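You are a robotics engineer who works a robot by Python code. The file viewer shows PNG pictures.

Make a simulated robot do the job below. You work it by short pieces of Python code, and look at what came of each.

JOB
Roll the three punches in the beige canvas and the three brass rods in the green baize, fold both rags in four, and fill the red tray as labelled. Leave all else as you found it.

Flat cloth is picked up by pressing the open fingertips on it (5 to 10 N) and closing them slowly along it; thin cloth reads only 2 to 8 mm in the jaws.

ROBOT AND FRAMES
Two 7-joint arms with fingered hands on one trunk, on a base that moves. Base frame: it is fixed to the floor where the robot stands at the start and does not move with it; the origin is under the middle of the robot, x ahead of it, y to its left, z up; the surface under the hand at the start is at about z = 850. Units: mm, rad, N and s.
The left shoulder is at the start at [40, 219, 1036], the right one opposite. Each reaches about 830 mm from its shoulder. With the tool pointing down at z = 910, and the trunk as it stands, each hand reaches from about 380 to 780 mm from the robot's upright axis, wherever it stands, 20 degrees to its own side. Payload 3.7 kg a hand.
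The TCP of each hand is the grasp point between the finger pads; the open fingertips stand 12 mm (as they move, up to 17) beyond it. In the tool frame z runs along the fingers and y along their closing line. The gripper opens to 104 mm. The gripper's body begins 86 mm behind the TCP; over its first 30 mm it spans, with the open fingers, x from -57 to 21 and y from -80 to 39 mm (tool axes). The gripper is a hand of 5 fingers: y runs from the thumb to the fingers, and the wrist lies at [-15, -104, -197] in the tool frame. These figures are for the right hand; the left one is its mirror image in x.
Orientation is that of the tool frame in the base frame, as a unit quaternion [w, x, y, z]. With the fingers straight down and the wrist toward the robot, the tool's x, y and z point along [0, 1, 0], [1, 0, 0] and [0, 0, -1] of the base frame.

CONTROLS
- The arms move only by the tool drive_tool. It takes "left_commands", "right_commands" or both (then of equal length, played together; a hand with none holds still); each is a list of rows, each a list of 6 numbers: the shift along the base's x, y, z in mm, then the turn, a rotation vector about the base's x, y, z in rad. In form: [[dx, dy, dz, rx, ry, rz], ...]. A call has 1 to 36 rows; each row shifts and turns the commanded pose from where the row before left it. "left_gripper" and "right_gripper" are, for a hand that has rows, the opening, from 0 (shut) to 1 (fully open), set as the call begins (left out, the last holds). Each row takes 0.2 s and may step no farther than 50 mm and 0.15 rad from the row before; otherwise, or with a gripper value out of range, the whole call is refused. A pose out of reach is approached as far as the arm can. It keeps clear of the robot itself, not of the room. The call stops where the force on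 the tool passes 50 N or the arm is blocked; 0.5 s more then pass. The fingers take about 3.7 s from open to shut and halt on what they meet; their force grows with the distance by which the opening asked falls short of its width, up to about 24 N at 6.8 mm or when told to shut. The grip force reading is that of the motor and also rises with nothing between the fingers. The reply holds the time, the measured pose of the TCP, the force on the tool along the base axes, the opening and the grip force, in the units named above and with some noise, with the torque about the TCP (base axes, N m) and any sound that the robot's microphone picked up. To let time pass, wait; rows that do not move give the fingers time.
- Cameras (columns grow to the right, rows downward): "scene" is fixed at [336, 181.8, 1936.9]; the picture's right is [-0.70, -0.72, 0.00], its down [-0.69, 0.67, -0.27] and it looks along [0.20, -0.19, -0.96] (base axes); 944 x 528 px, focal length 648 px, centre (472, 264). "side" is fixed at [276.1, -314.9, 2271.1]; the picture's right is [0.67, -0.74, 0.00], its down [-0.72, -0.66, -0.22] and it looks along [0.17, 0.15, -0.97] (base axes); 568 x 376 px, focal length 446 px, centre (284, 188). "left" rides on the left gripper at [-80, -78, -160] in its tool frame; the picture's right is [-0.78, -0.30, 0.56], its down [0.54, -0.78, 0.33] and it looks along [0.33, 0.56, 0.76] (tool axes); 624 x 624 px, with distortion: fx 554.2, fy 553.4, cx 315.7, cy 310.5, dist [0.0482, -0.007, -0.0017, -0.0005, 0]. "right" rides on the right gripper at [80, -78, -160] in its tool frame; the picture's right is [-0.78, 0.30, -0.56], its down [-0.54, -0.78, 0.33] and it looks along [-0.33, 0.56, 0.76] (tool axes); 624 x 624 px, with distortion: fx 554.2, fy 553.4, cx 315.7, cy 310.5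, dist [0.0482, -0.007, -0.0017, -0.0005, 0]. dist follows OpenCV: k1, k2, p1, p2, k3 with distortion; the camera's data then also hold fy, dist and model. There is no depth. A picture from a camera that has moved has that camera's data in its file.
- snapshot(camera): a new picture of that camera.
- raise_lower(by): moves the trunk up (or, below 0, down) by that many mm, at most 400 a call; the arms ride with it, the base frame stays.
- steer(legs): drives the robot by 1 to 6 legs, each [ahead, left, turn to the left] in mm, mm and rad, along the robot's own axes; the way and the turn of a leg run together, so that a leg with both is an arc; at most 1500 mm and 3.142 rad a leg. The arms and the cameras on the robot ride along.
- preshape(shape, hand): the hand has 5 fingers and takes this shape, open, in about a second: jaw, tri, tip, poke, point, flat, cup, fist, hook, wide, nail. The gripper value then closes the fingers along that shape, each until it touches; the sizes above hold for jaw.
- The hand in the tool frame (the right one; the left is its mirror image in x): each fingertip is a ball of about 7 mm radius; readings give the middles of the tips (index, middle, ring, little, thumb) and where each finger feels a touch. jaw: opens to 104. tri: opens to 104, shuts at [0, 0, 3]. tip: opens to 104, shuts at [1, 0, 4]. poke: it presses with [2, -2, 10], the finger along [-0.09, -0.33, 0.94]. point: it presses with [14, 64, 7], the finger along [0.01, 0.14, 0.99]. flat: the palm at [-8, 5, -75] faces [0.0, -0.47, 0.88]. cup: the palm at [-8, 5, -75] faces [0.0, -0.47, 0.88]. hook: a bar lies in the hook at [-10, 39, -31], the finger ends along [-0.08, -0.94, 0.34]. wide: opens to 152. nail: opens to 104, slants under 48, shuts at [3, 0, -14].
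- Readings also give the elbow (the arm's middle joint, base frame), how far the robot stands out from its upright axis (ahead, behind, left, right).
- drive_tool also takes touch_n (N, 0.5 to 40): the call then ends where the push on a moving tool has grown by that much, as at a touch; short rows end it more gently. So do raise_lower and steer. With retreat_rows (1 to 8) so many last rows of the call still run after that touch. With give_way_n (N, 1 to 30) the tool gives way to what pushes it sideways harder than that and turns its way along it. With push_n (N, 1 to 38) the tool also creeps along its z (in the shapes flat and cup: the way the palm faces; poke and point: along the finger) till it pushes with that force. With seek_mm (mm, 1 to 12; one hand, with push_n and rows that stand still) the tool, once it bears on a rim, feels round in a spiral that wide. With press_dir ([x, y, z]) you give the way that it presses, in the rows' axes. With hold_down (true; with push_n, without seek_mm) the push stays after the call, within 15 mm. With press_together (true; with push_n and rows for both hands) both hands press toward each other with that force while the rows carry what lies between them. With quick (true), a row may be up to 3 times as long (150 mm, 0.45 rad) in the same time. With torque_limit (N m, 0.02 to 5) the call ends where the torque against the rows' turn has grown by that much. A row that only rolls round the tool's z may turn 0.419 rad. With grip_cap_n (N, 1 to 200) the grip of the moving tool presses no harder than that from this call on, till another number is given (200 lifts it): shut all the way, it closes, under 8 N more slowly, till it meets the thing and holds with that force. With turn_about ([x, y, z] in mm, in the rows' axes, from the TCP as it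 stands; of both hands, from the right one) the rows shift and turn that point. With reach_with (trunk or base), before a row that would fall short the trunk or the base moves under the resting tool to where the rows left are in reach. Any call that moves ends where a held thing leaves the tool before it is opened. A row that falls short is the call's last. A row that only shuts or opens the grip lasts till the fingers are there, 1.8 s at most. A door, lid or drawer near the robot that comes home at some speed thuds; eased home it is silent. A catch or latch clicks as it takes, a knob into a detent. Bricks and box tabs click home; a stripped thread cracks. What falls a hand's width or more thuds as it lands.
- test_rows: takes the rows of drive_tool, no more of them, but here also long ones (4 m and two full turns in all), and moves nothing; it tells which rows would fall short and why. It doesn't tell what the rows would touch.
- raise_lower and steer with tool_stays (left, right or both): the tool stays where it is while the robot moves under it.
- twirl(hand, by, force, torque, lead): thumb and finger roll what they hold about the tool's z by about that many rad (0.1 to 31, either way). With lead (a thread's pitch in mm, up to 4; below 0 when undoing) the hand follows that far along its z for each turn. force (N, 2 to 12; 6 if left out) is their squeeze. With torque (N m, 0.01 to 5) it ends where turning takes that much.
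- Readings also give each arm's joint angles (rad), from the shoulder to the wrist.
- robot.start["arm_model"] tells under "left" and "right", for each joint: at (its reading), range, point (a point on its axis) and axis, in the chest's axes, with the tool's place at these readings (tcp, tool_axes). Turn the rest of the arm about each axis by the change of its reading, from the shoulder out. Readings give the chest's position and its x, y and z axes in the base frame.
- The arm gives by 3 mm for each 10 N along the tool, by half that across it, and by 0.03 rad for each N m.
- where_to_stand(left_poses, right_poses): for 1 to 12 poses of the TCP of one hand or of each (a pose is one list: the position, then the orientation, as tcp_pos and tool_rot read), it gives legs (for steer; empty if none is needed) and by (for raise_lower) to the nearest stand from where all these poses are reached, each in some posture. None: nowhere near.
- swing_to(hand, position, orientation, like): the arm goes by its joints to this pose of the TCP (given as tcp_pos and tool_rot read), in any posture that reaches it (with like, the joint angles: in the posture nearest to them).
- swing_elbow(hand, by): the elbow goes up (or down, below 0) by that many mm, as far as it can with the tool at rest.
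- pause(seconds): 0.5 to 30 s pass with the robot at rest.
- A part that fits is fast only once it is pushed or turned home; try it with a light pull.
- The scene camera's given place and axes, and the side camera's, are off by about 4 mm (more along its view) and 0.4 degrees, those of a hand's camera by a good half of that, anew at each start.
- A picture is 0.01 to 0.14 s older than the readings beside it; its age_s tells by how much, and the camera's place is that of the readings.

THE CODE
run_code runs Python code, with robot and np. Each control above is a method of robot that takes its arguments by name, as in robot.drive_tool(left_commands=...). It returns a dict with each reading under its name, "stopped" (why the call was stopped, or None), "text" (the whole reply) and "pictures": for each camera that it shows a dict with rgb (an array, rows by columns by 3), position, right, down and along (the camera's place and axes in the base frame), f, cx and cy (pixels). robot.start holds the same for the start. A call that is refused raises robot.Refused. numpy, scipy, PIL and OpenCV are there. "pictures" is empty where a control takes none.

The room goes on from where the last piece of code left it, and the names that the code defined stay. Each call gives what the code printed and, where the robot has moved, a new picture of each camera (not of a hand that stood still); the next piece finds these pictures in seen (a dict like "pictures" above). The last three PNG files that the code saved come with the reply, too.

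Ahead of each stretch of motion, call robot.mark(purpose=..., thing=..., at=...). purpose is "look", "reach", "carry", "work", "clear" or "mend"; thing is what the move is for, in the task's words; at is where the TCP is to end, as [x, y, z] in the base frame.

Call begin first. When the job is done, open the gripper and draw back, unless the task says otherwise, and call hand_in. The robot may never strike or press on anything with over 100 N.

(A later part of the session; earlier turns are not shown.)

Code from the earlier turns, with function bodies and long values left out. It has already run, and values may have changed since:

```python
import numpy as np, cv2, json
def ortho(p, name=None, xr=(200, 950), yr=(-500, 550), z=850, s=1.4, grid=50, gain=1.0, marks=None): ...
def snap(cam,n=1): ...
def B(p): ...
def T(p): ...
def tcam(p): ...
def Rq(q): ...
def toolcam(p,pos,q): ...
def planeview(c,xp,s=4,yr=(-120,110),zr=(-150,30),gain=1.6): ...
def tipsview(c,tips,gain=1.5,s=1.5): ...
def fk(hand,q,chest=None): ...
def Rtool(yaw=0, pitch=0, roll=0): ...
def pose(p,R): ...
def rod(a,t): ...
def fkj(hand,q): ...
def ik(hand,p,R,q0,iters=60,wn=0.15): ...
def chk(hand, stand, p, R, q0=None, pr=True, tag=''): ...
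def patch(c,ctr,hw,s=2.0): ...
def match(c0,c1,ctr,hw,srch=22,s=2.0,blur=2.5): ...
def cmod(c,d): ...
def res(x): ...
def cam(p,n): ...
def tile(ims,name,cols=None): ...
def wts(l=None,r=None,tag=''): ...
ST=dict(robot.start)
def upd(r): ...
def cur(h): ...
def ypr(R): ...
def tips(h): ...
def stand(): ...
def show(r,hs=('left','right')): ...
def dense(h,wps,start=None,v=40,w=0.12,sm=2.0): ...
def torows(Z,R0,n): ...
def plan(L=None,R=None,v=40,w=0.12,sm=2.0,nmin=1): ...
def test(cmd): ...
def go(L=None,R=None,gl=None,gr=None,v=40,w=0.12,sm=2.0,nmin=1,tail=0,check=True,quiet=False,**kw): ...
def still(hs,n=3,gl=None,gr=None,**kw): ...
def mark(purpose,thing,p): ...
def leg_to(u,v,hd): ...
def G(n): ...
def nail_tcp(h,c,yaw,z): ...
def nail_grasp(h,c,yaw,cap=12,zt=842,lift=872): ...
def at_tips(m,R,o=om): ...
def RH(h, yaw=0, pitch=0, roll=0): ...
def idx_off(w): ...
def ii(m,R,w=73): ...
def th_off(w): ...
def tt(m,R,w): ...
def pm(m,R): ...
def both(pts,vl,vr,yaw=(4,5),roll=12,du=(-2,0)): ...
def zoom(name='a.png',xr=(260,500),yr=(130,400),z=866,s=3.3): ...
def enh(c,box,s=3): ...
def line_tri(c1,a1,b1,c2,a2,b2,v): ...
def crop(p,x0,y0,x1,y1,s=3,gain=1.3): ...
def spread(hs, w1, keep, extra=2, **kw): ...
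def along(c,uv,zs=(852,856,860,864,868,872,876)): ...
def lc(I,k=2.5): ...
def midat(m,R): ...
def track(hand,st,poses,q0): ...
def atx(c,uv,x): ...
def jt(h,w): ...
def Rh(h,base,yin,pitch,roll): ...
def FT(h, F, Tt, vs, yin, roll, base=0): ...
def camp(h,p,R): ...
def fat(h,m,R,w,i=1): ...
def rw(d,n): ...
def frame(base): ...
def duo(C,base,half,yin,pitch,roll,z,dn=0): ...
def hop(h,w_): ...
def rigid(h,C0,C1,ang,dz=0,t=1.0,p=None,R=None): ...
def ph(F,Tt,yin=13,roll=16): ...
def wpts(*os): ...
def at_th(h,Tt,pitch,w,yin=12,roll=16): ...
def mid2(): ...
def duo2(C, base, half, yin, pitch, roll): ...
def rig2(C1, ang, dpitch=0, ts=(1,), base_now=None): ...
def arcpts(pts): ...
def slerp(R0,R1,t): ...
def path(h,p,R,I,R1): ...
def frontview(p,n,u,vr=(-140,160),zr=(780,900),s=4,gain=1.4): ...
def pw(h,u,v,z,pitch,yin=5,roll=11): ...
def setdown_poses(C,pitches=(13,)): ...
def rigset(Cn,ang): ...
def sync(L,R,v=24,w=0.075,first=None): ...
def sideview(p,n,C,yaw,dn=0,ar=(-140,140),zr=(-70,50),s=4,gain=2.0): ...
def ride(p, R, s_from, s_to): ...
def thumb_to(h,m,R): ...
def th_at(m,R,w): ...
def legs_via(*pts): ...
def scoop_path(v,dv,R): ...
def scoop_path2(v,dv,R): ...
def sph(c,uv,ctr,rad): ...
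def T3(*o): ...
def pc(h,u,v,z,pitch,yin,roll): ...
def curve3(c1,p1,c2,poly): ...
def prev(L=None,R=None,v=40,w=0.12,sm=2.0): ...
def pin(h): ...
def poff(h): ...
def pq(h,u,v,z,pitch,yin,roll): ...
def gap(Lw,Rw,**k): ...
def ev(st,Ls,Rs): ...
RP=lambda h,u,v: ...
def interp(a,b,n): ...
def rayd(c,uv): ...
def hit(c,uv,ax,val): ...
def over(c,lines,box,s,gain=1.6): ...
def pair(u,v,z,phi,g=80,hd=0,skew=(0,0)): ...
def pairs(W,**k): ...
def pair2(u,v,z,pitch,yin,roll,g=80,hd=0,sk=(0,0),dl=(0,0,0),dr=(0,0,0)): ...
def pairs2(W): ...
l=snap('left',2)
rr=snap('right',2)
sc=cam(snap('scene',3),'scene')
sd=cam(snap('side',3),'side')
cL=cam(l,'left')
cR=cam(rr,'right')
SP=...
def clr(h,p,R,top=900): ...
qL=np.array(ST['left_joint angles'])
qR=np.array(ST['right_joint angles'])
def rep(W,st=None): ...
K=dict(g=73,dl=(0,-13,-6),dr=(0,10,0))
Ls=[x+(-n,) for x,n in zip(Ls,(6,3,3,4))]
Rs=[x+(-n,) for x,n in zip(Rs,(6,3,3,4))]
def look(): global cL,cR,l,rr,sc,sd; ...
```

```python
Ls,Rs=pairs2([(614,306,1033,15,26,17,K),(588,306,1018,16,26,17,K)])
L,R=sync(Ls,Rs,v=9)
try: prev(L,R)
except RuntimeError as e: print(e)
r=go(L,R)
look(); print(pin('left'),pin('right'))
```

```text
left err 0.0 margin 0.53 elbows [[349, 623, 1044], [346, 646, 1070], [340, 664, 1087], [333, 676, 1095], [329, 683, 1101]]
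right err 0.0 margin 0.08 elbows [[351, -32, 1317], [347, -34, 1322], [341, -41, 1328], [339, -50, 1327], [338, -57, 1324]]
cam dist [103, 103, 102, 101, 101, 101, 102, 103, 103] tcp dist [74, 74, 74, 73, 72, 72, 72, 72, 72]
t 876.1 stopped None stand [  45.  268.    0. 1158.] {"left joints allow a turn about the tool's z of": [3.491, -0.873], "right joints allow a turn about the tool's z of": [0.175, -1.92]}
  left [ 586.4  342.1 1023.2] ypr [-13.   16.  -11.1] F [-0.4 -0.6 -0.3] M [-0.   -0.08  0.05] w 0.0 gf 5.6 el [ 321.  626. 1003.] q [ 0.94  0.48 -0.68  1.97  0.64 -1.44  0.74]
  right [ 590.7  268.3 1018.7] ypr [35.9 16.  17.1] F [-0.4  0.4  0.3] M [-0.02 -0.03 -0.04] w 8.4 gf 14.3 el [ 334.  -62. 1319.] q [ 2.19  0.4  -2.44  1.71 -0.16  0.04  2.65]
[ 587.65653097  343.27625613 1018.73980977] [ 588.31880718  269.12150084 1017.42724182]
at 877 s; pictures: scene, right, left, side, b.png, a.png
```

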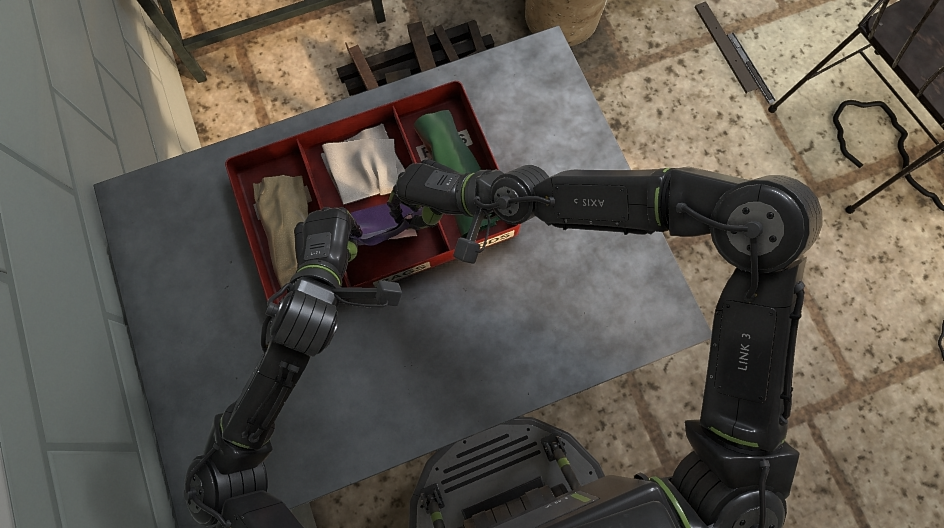

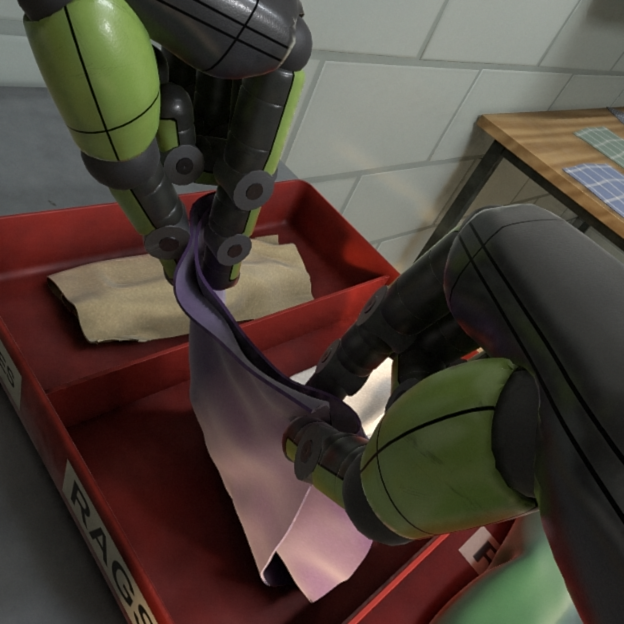

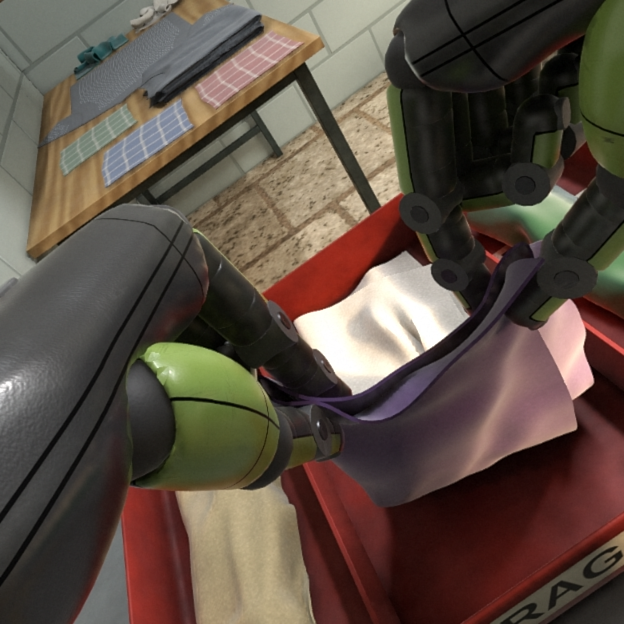

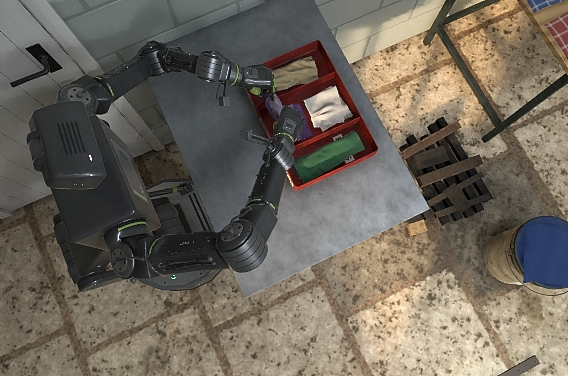

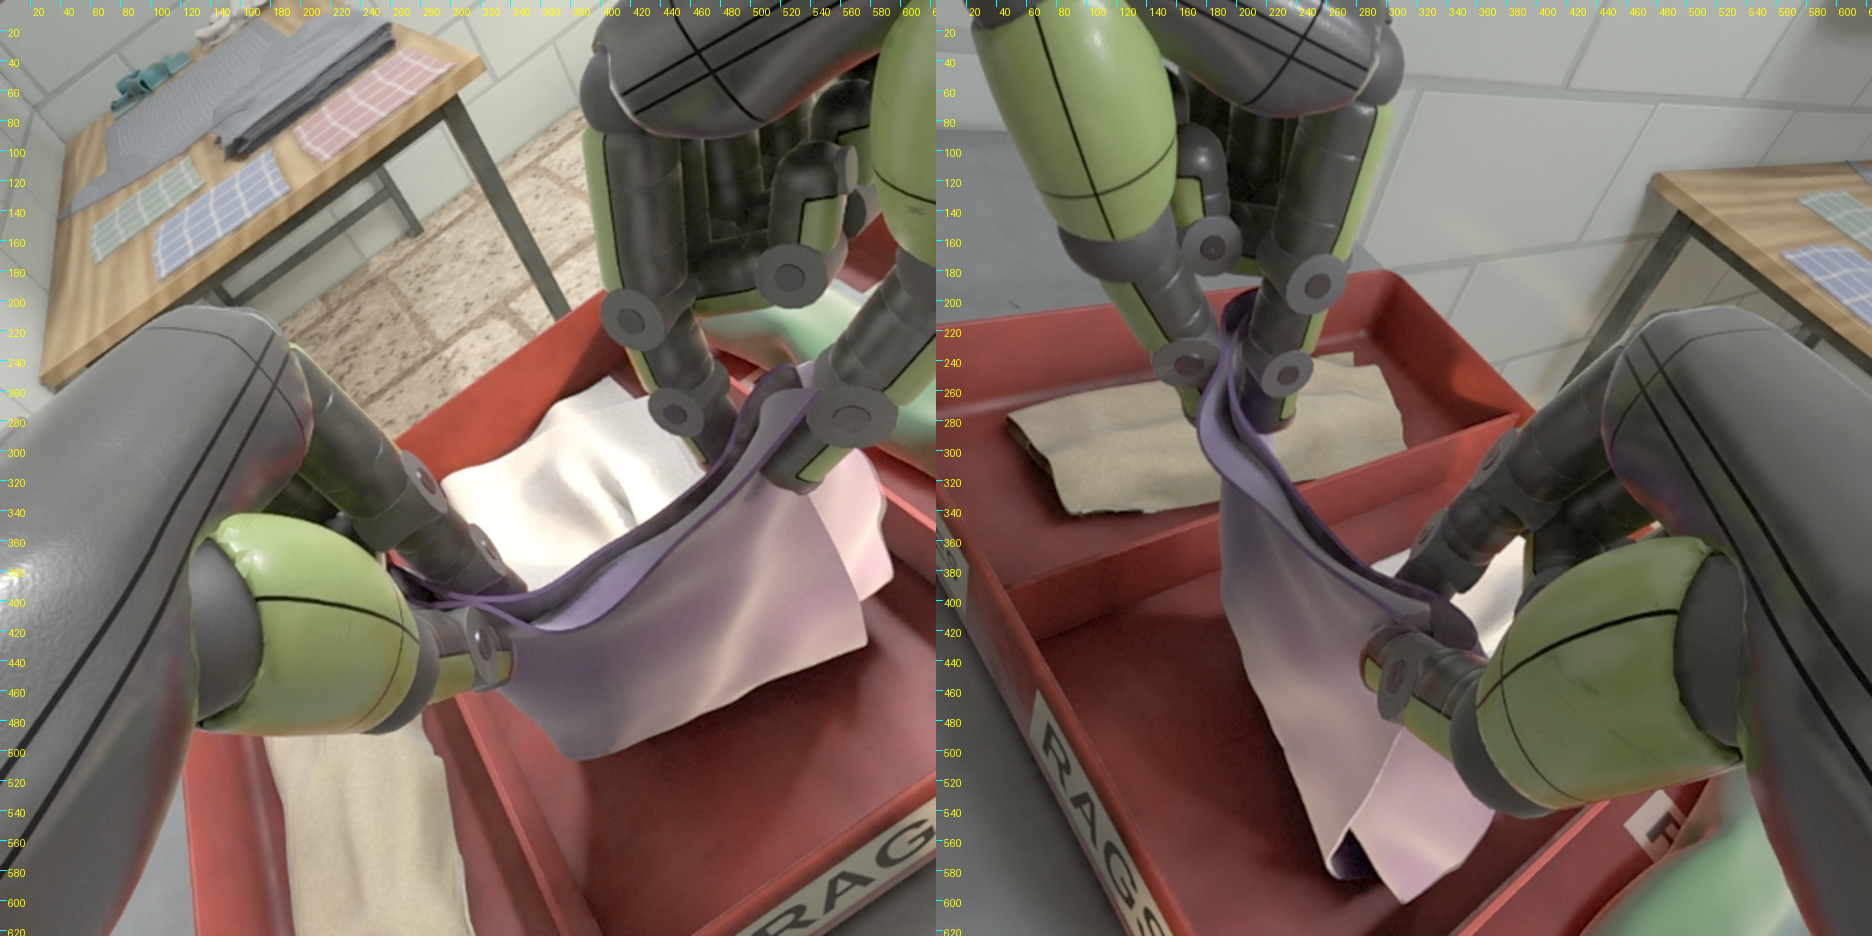

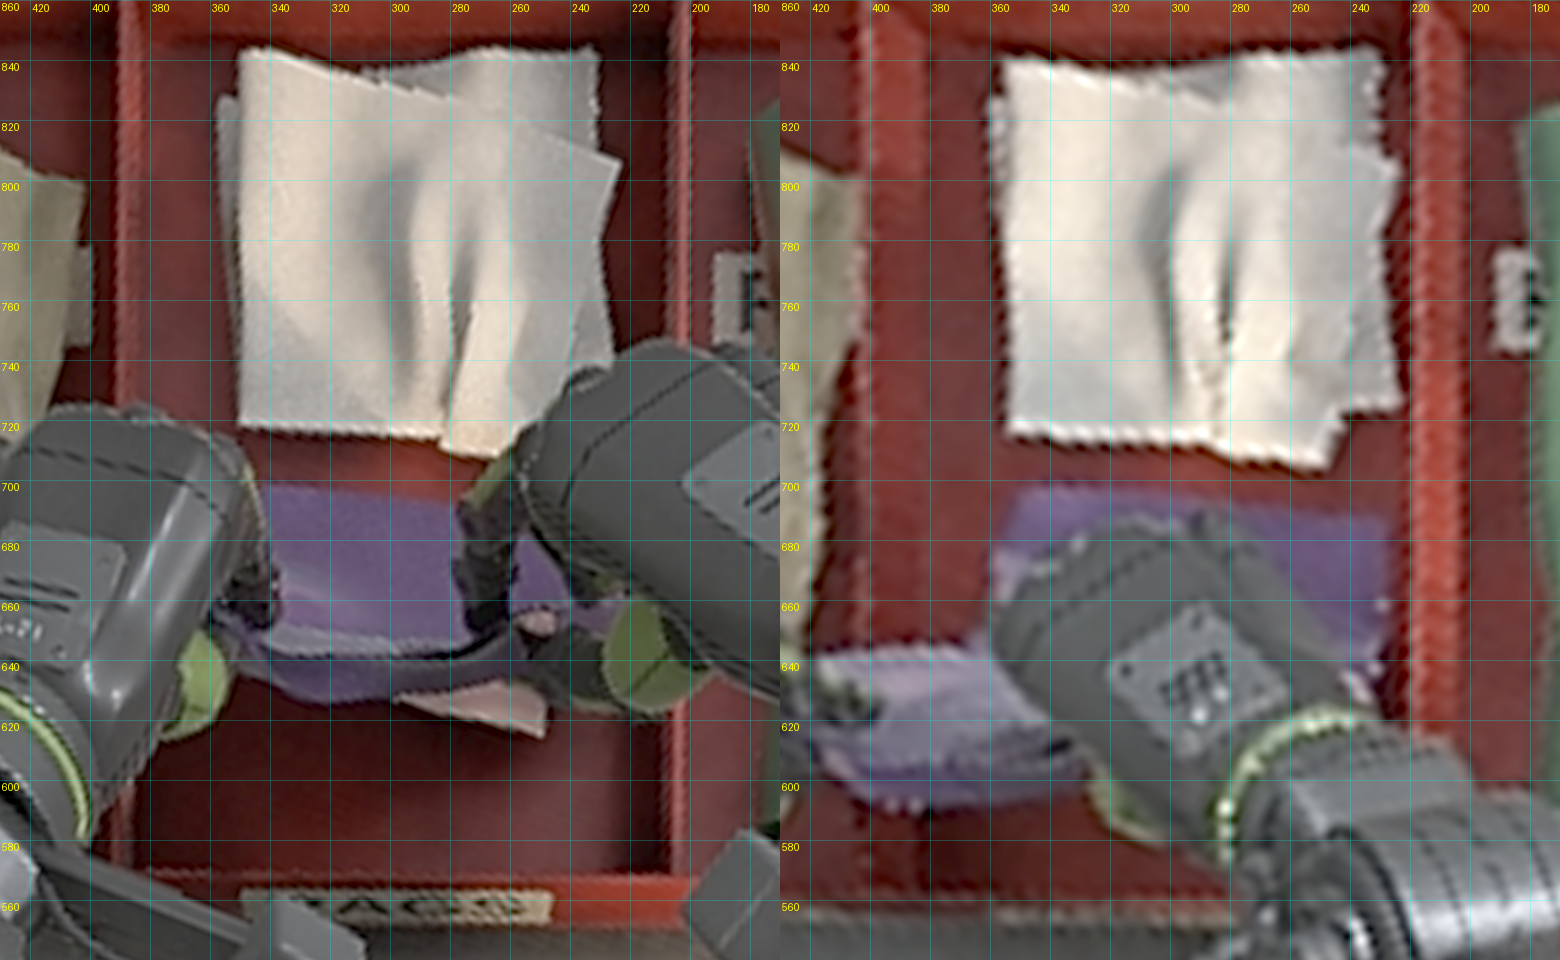

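```python
Ls,Rs=pairs2([(578,303,988,15,26,17,K),(574,300,960,13,26,17,K),(598,298,949,11,26,17,K)])
L,R=sync(Ls,Rs,v=9)
try: prev(L,R)
except RuntimeError as e: print(e)
r=go(L,R)
look(); print(pin('left'),pin('right'))
```

```text
left err 0.0 margin 0.51 elbows [[327, 647, 1026], [324, 668, 1050], [321, 675, 1056], [324, 673, 1059], [331, 666, 1065]]
right err 0.0 margin 0.1 elbows [[338, -59, 1322], [342, -63, 1313], [350, -71, 1293], [355, -123, 1160], [356, -114, 1112]]
cam dist [104, 104, 102, 101, 99, 97, 95, 93, 92] tcp dist [74, 73, 73, 72, 72, 72, 72, 72, 72]
t 879.3 stopped None stand [  45.  268.    0. 1158.] {"left joints allow a turn about the tool's z of": [3.316, -1.047], "right joints allow a turn about the tool's z of": [0.175, -1.571]}
  left [597.3 332.9 953.4] ypr [-13.1  10.9 -10.7] F [-0.5 -0.1  0. ] M [-0.01 -0.06  0.03] w 0.0 gf 5.7 el [312. 615. 980.] q [ 0.86  0.45 -0.74  1.86  0.59 -1.35  0.71]
  right [599.9 260.9 951. ] ypr [36. 11. 17.] F [-0.8 -0.1  0.5] M [-0.01 -0.08 -0.07] w 8.4 gf 13.5 el [ 359.  -50. 1282.] q [ 2.04  0.36 -2.45  1.61 -0.16  0.07  2.59]
[598.18721496 334.12546249 948.88040974] [597.40365763 261.67096677 949.85275381]
at 880 s; pictures: scene, right, left, side, b.png, a.png
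```

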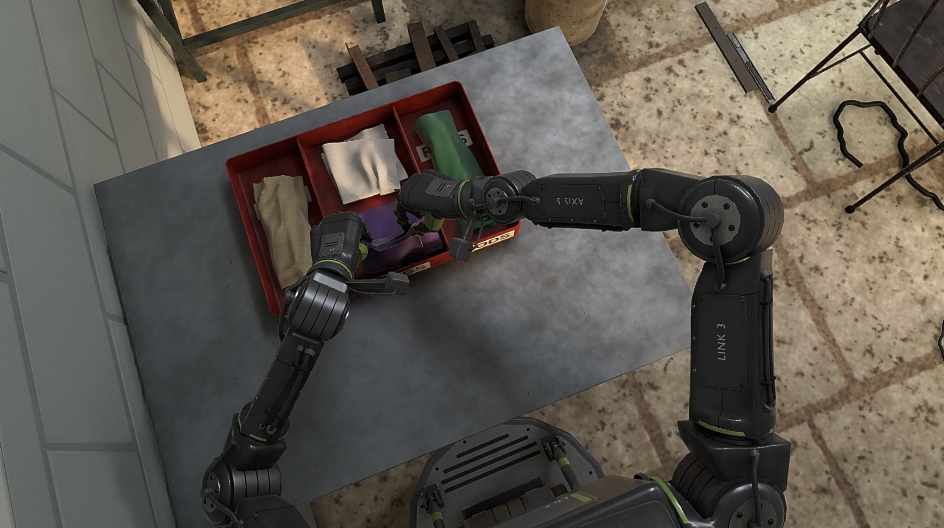

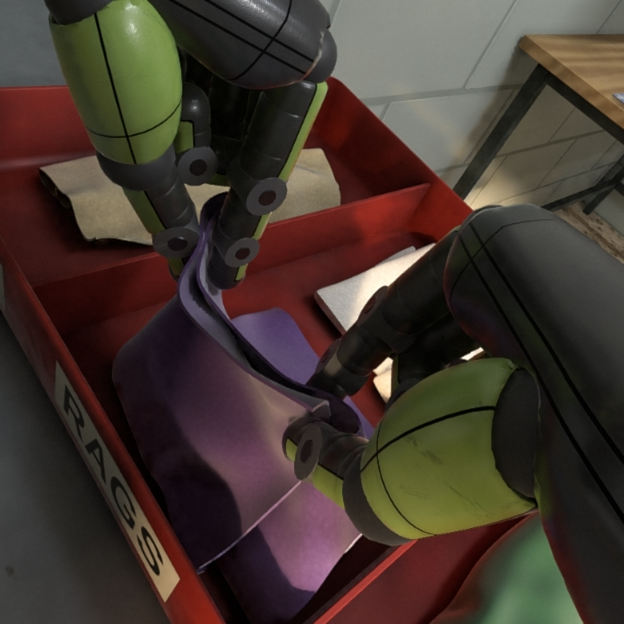

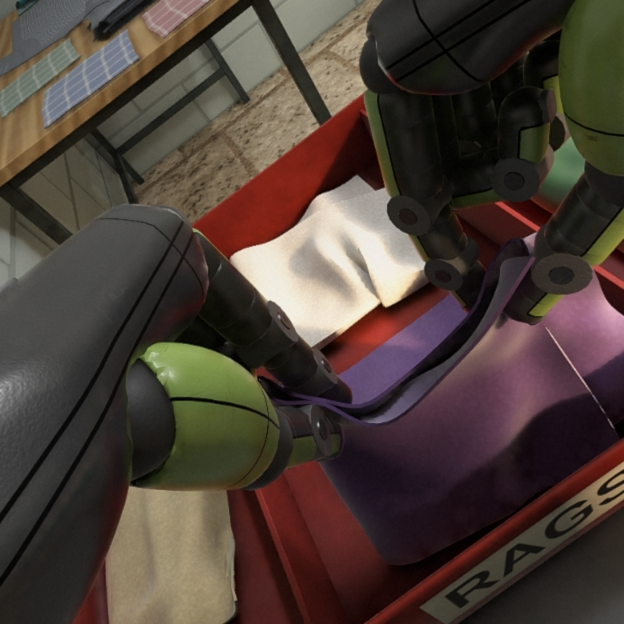

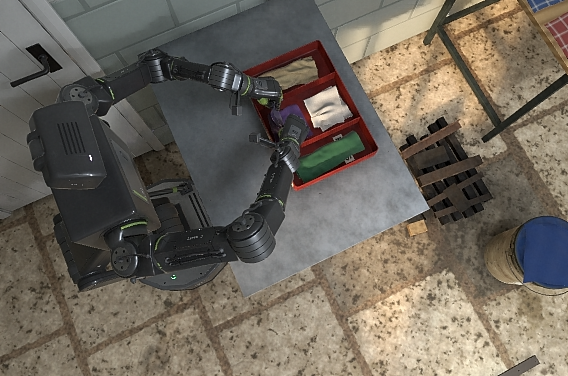

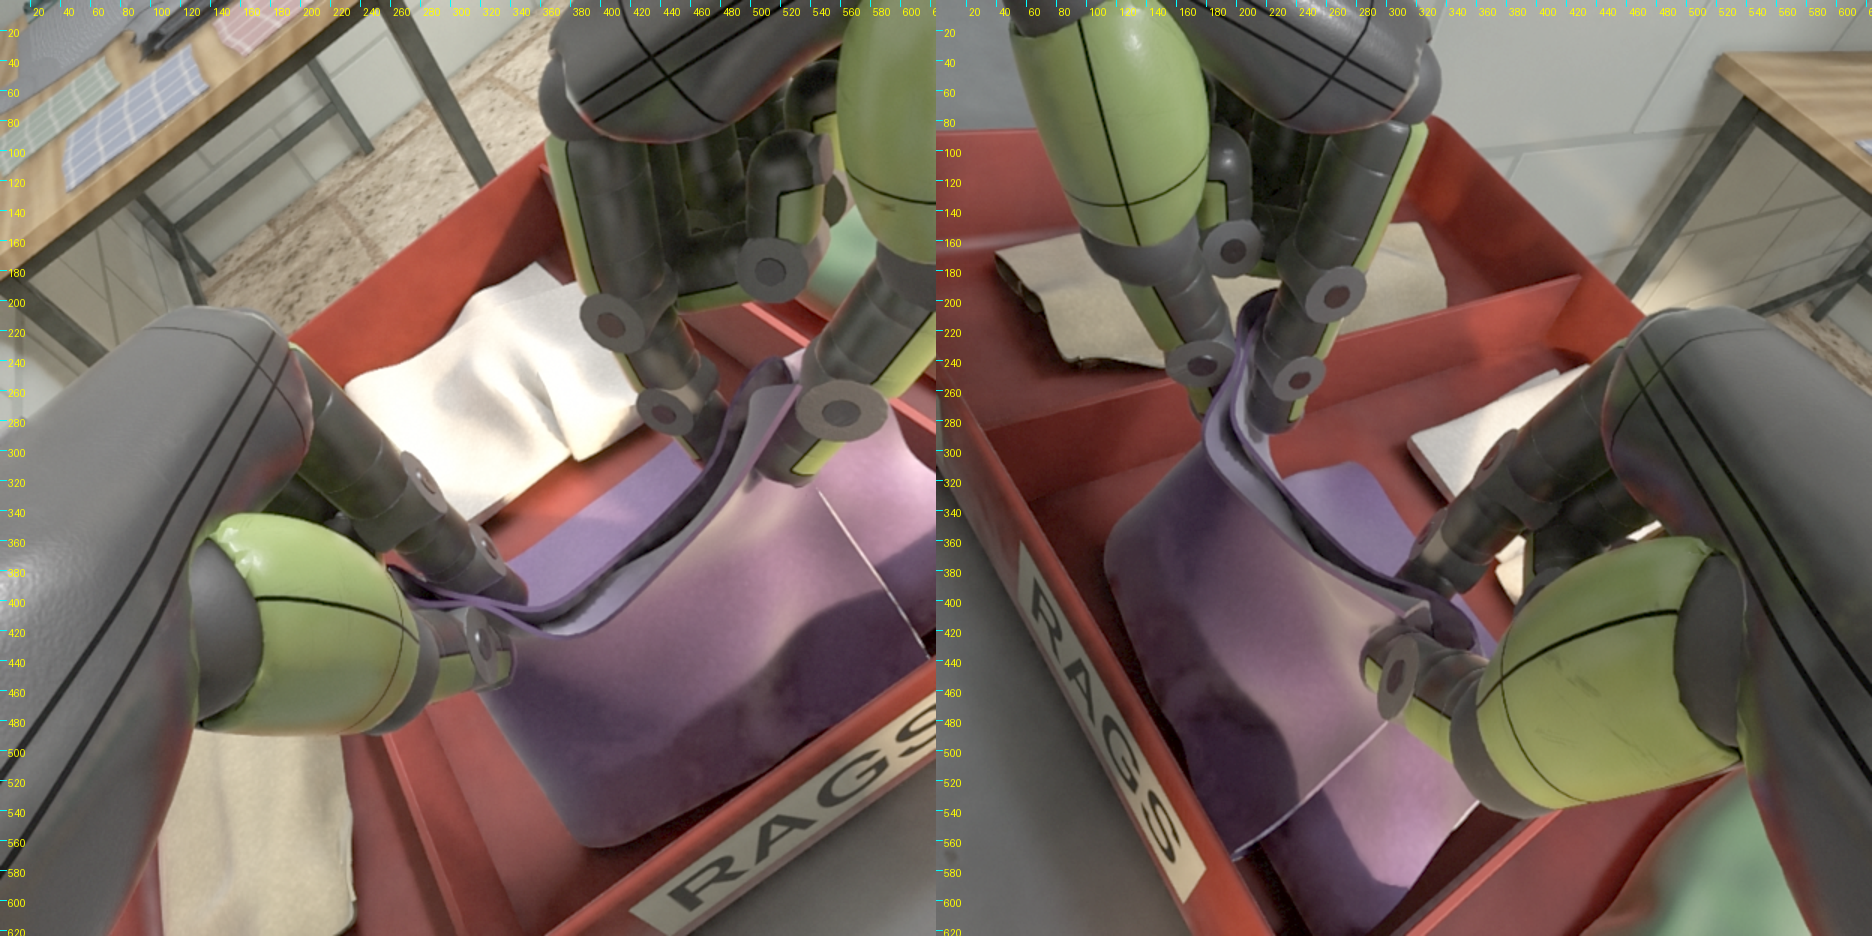

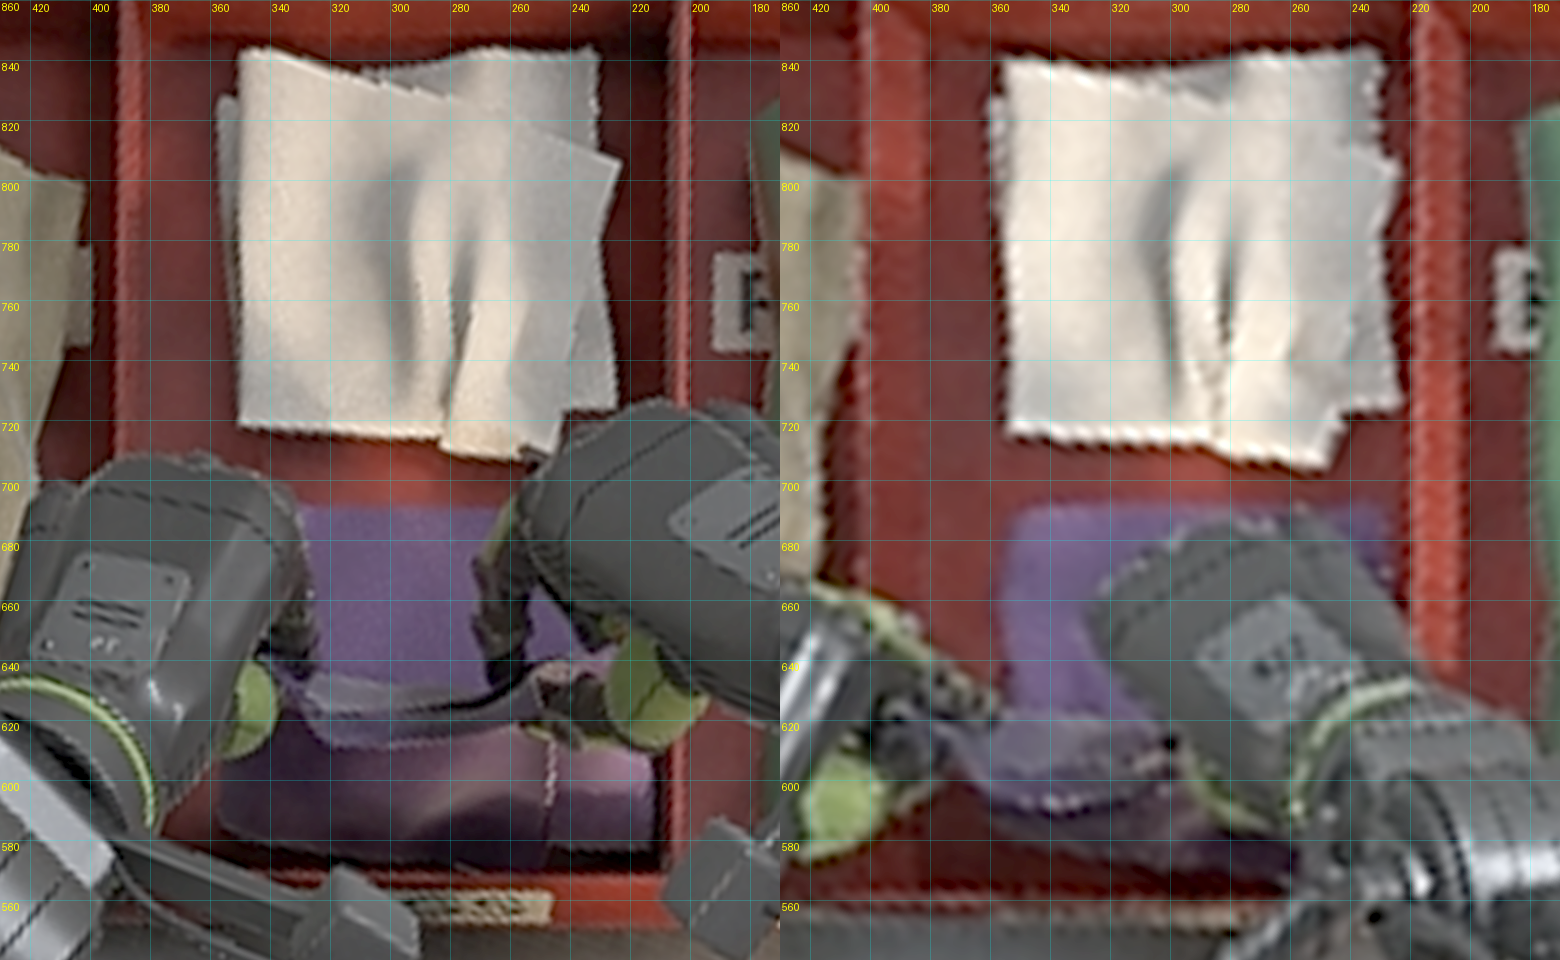

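```python
K2=dict(K,sk=(5,0))
W=[(634,299,936,9,26,17,K),(659,300,913,7,27,17,K2),(670,301,888,6,28,17,K2)]
Ls,Rs=pairs2(W)
print([(clr('left',*a),clr('right',*b)) for a,b in zip(Ls,Rs)])
L,R=sync(Ls,Rs,v=9)
prev(L,R)
r=go(L,R)
look(); print(pin('left'),pin('right'))
```

```text
[(63, 54), (40, 32), (16, 8)]
left err 0.0 margin 0.65 elbows [[318, 629, 994], [330, 635, 1018], [340, 629, 1031], [348, 619, 1036], [349, 613, 1033]]
right err 0.0 margin 0.07 elbows [[363, -45, 1286], [371, -31, 1277], [383, -20, 1254], [393, -13, 1223], [398, -8, 1197]]
cam dist [90, 90, 89, 87, 86, 86, 86, 86, 86] tcp dist [72, 72, 72, 72, 72, 72, 72, 72, 72]
t 882.7 stopped None stand [  45.  268.    0. 1158.] {"left joints allow a turn about the tool's z of": [1.396, -1.745], "right joints allow a turn about the tool's z of": [0.175, -0.524]}
  left [672.3 335.7 892.4] ypr [-14.6   6.2 -11.1] F [-0.9 -0.5  0.2] M [-0.   -0.08  0.05] w 0.0 gf 5.1 el [332. 581. 987.] q [ 0.92  0.34 -0.76  1.4   0.68 -1.15  0.48]
  right [670.4 264.2 888.4] ypr [38.   6.1 17.2] F [-0.6 -0.   0.6] M [ 0.02 -0.08 -0.06] w 8.4 gf 14.2 el [ 393.   -3. 1203.] q [ 1.76  0.21 -2.38  1.07 -0.14  0.38  2.5 ]
[672.83368379 337.01439752 887.84065882] [667.79100236 264.80517358 887.39703526]
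at 883 s; pictures: scene, right, left, side, b.png, a.png
```

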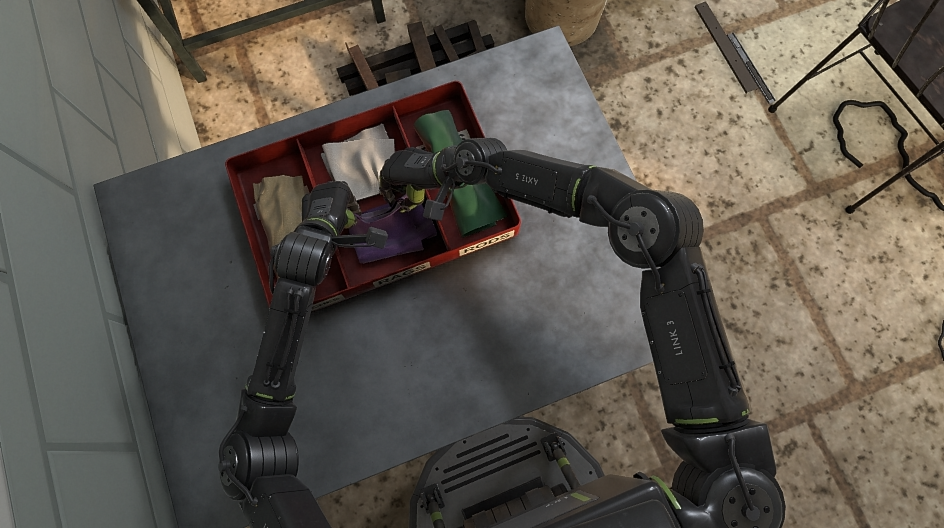

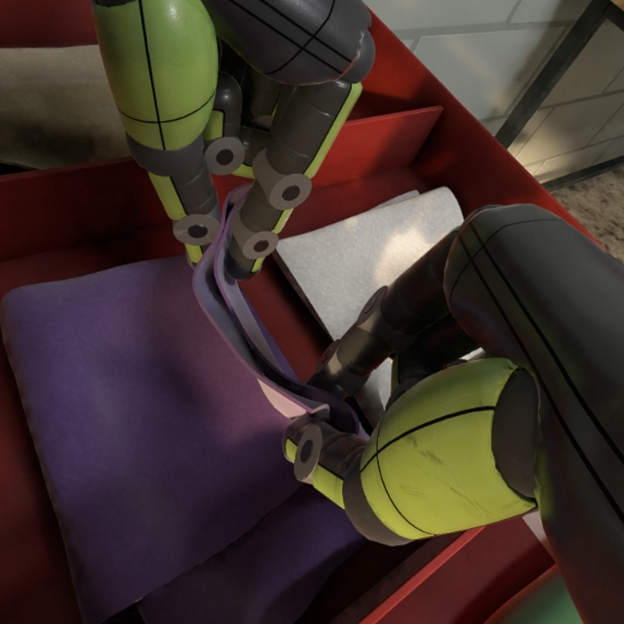

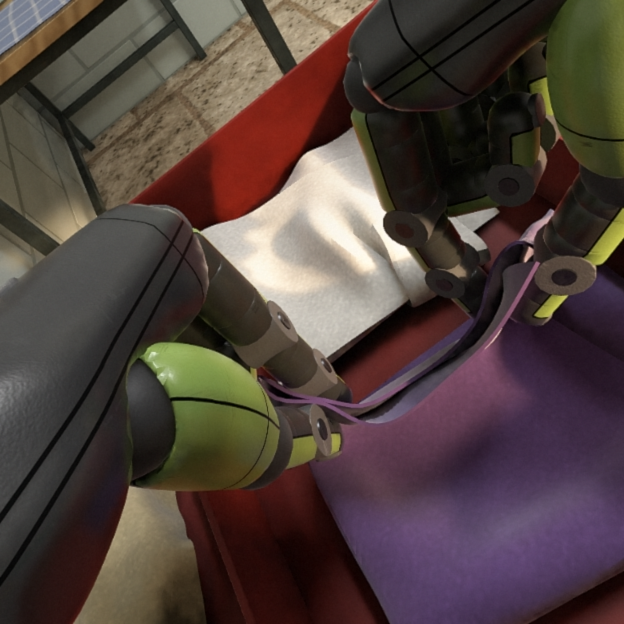

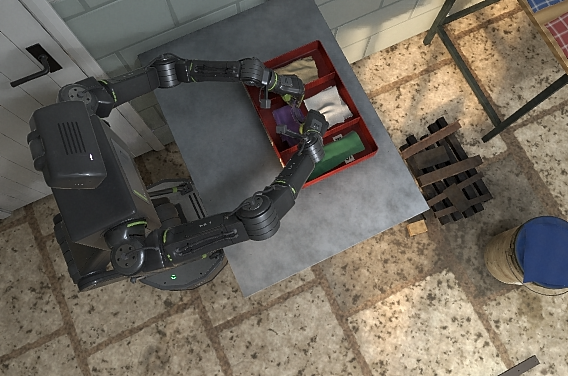

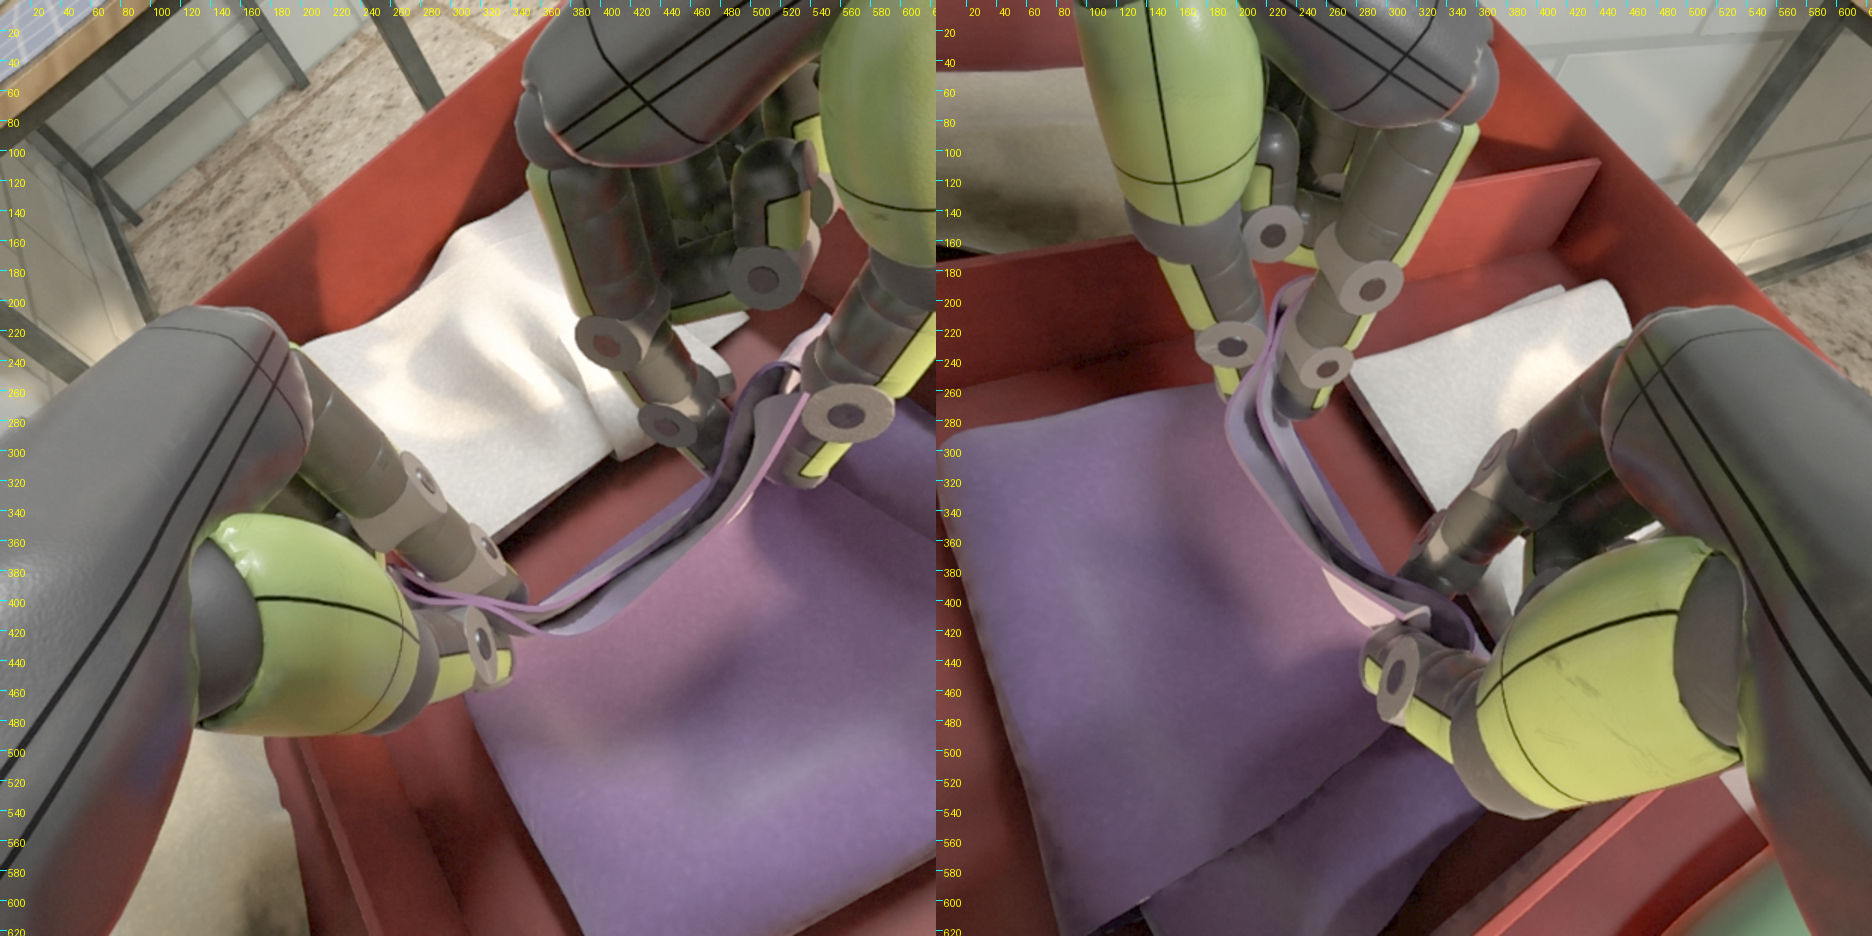

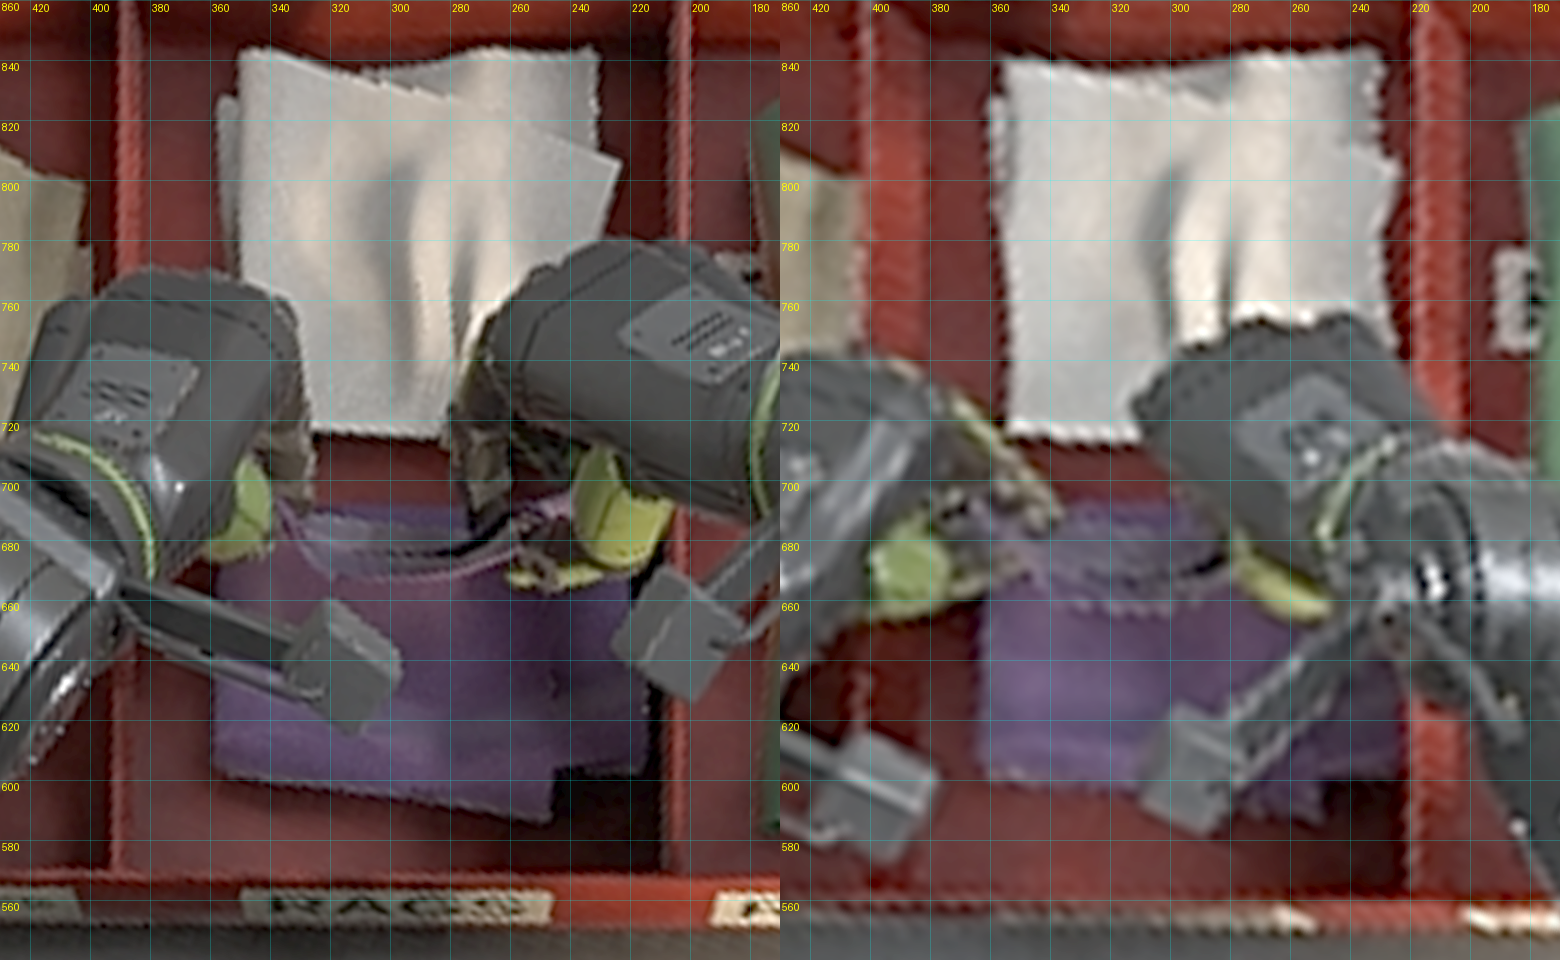

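```python
l=snap('left',3);rr=snap('right',3); cL=cam(l,'left');cR=cam(rr,'right')
tile([crop(l,240,190,600,480,2.6,1.7),crop(rr,150,170,400,460,2.6,1.7)],'b.png',2)
print('L flap',T3((cL,(312,402)),(cR,(222,238))),T3((cL,(260,378)),(cR,(243,186))))
print('outer corner',T3((cL,(539,263)),(cR,(328,407))))
print('mid',T3((cL,(380,423)),(cR,(194,285))))
print('pinches',pin('left'),pin('right'))
```

```text
L flap (array([677., 338., 896.]), [array([-0.9, -0.9]), array([-1. ,  0.7])]) (array([686., 345., 913.]), [array([-1.8, -1.9]), array([-1.8,  1.5])])
outer corner (array([658., 256., 913.]), [array([-10.9, -11.9]), array([-13.2,   8.8])])
mid (array([657., 324., 892.]), [array([-2.6, -2.7]), array([-2.7,  1.9])])
pinches [672.83368379 337.01439752 887.84065882] [667.79100236 264.80517358 887.39703526]
at 883 s; pictures: b.png
```

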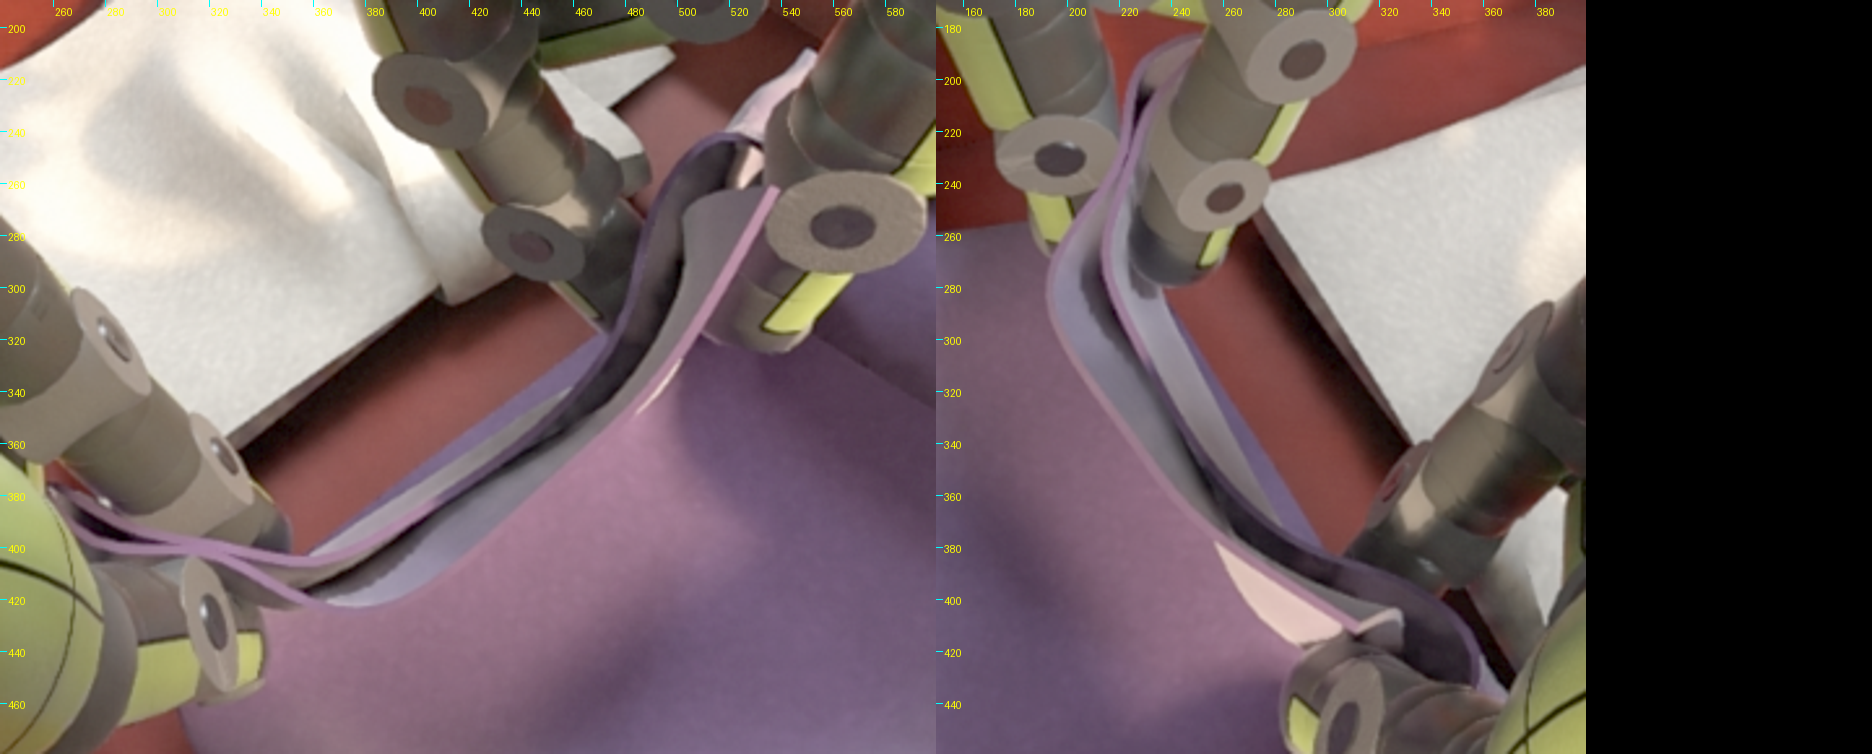

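```python
Ls,Rs=pairs2([(660,301,883,9,27,17,K2)])
print(clr('left',*Ls[0]),clr('right',*Rs[0]))
r=go([Ls[0]+(-2,)],[Rs[0]+(-2,)],sm=1)
tl=tips('left')[4]; tr_=tips('right')[4]; print(tl,tr_)
RLa=RH('left',14,14,10); RRa=RH('right',32,14,14); RLb=RH('left',14,20,10); RRb=RH('right',28,20,12)
Ls=[th_at(tl+[0,0,0],RLa,24)+(-4,),th_at((684,tl[1],879),RLb,24)+(-4,),th_at((690,tl[1]+3,900),RLb,24)+(-2,),th_at((660,tl[1]+30,975),RLb,24)+(-3,)]
Rs=[th_at(tr_+[0,0,0],RRa,24)+(-4,),th_at((680,tr_[1],880),RRb,24)+(-4,),th_at((686,tr_[1]-3,901),RRb,24)+(-2,),th_at((655,tr_[1]-30,975),RRb,24)+(-3,)]
print([(clr('left',*a[:2]),clr('right',*b[:2])) for a,b in zip(Ls,Rs)])
prev(Ls,Rs)
mark('clear','purple rag',(665,300,980))
r=go(Ls,Rs,gl=24/104,gr=24/104)
look()
```

```text
10 2
t 883.8 stopped None stand [  45.  268.    0. 1158.] {"left joints allow a turn about the tool's z of": [1.571, -2.094], "right joints allow a turn about the tool's z of": [0.175, -0.698]}
  left [661.5 336.5 887.7] ypr [-14.1   8.8 -11.2] F [-0.6 -0.8  0.5] M [-0.01 -0.06  0.04] w 0.0 gf 5.6 el [320. 590. 975.] q [ 0.87  0.36 -0.76  1.49  0.63 -1.12  0.52]
  right [660.3 263.7 885.1] ypr [36.9  9.  16.8] F [-0.2  0.6  0.5] M [-0.   -0.04 -0.05] w 8.4 gf 13.8 el [ 390.  -19. 1205.] q [ 1.76  0.27 -2.36  1.19 -0.15  0.26  2.47]
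[658.38423477 343.10366997 881.00464327] [652.44091291 260.09546755 882.94283942]
[(11, 11), (10, 10), (30, 30), (106, 104)]
left err 0.0 margin 0.79 elbows [[324, 594, 978], [324, 600, 981], [323, 600, 980], [329, 605, 992], [328, 639, 1020]]
right err 0.0 margin 0.14 elbows [[395, -18, 1205], [394, -14, 1216], [394, -30, 1191], [381, -68, 1127], [361, -109, 1122]]
cam dist [90, 88, 82, 78, 77, 77, 87, 119, 136] tcp dist [72, 72, 70, 70, 70, 72, 82, 114, 131]
t 887.3 stopped None stand [  45.  268.    0. 1158.] {"left joints allow a turn about the tool's z of": [1.92, -2.443], "right joints allow a turn about the tool's z of": [2.443, -1.396]}
  left [676.9 370.1 984.2] ypr [-14.5  19.8  -9.8] F [-0.6 -0.2 -0.6] M [ 0.01 -0.13  0.08] w 26.6 gf 0.1 el [ 323.  622. 1001.] q [ 0.94  0.47 -0.69  1.63  0.66 -1.11  0.51]
  right [670.9 237.6 983.6] ypr [28.  20.2 12.3] F [-0.7 -0.2  0.4] M [-0.03 -0.05 -0.05] w 24.1 gf 0.2 el [ 359.  -49. 1283.] q [ 2.05  0.36 -2.46  1.51 -0.03 -0.08  2.47]
at 887 s; pictures: scene, right, left, side, b.png, a.png
```

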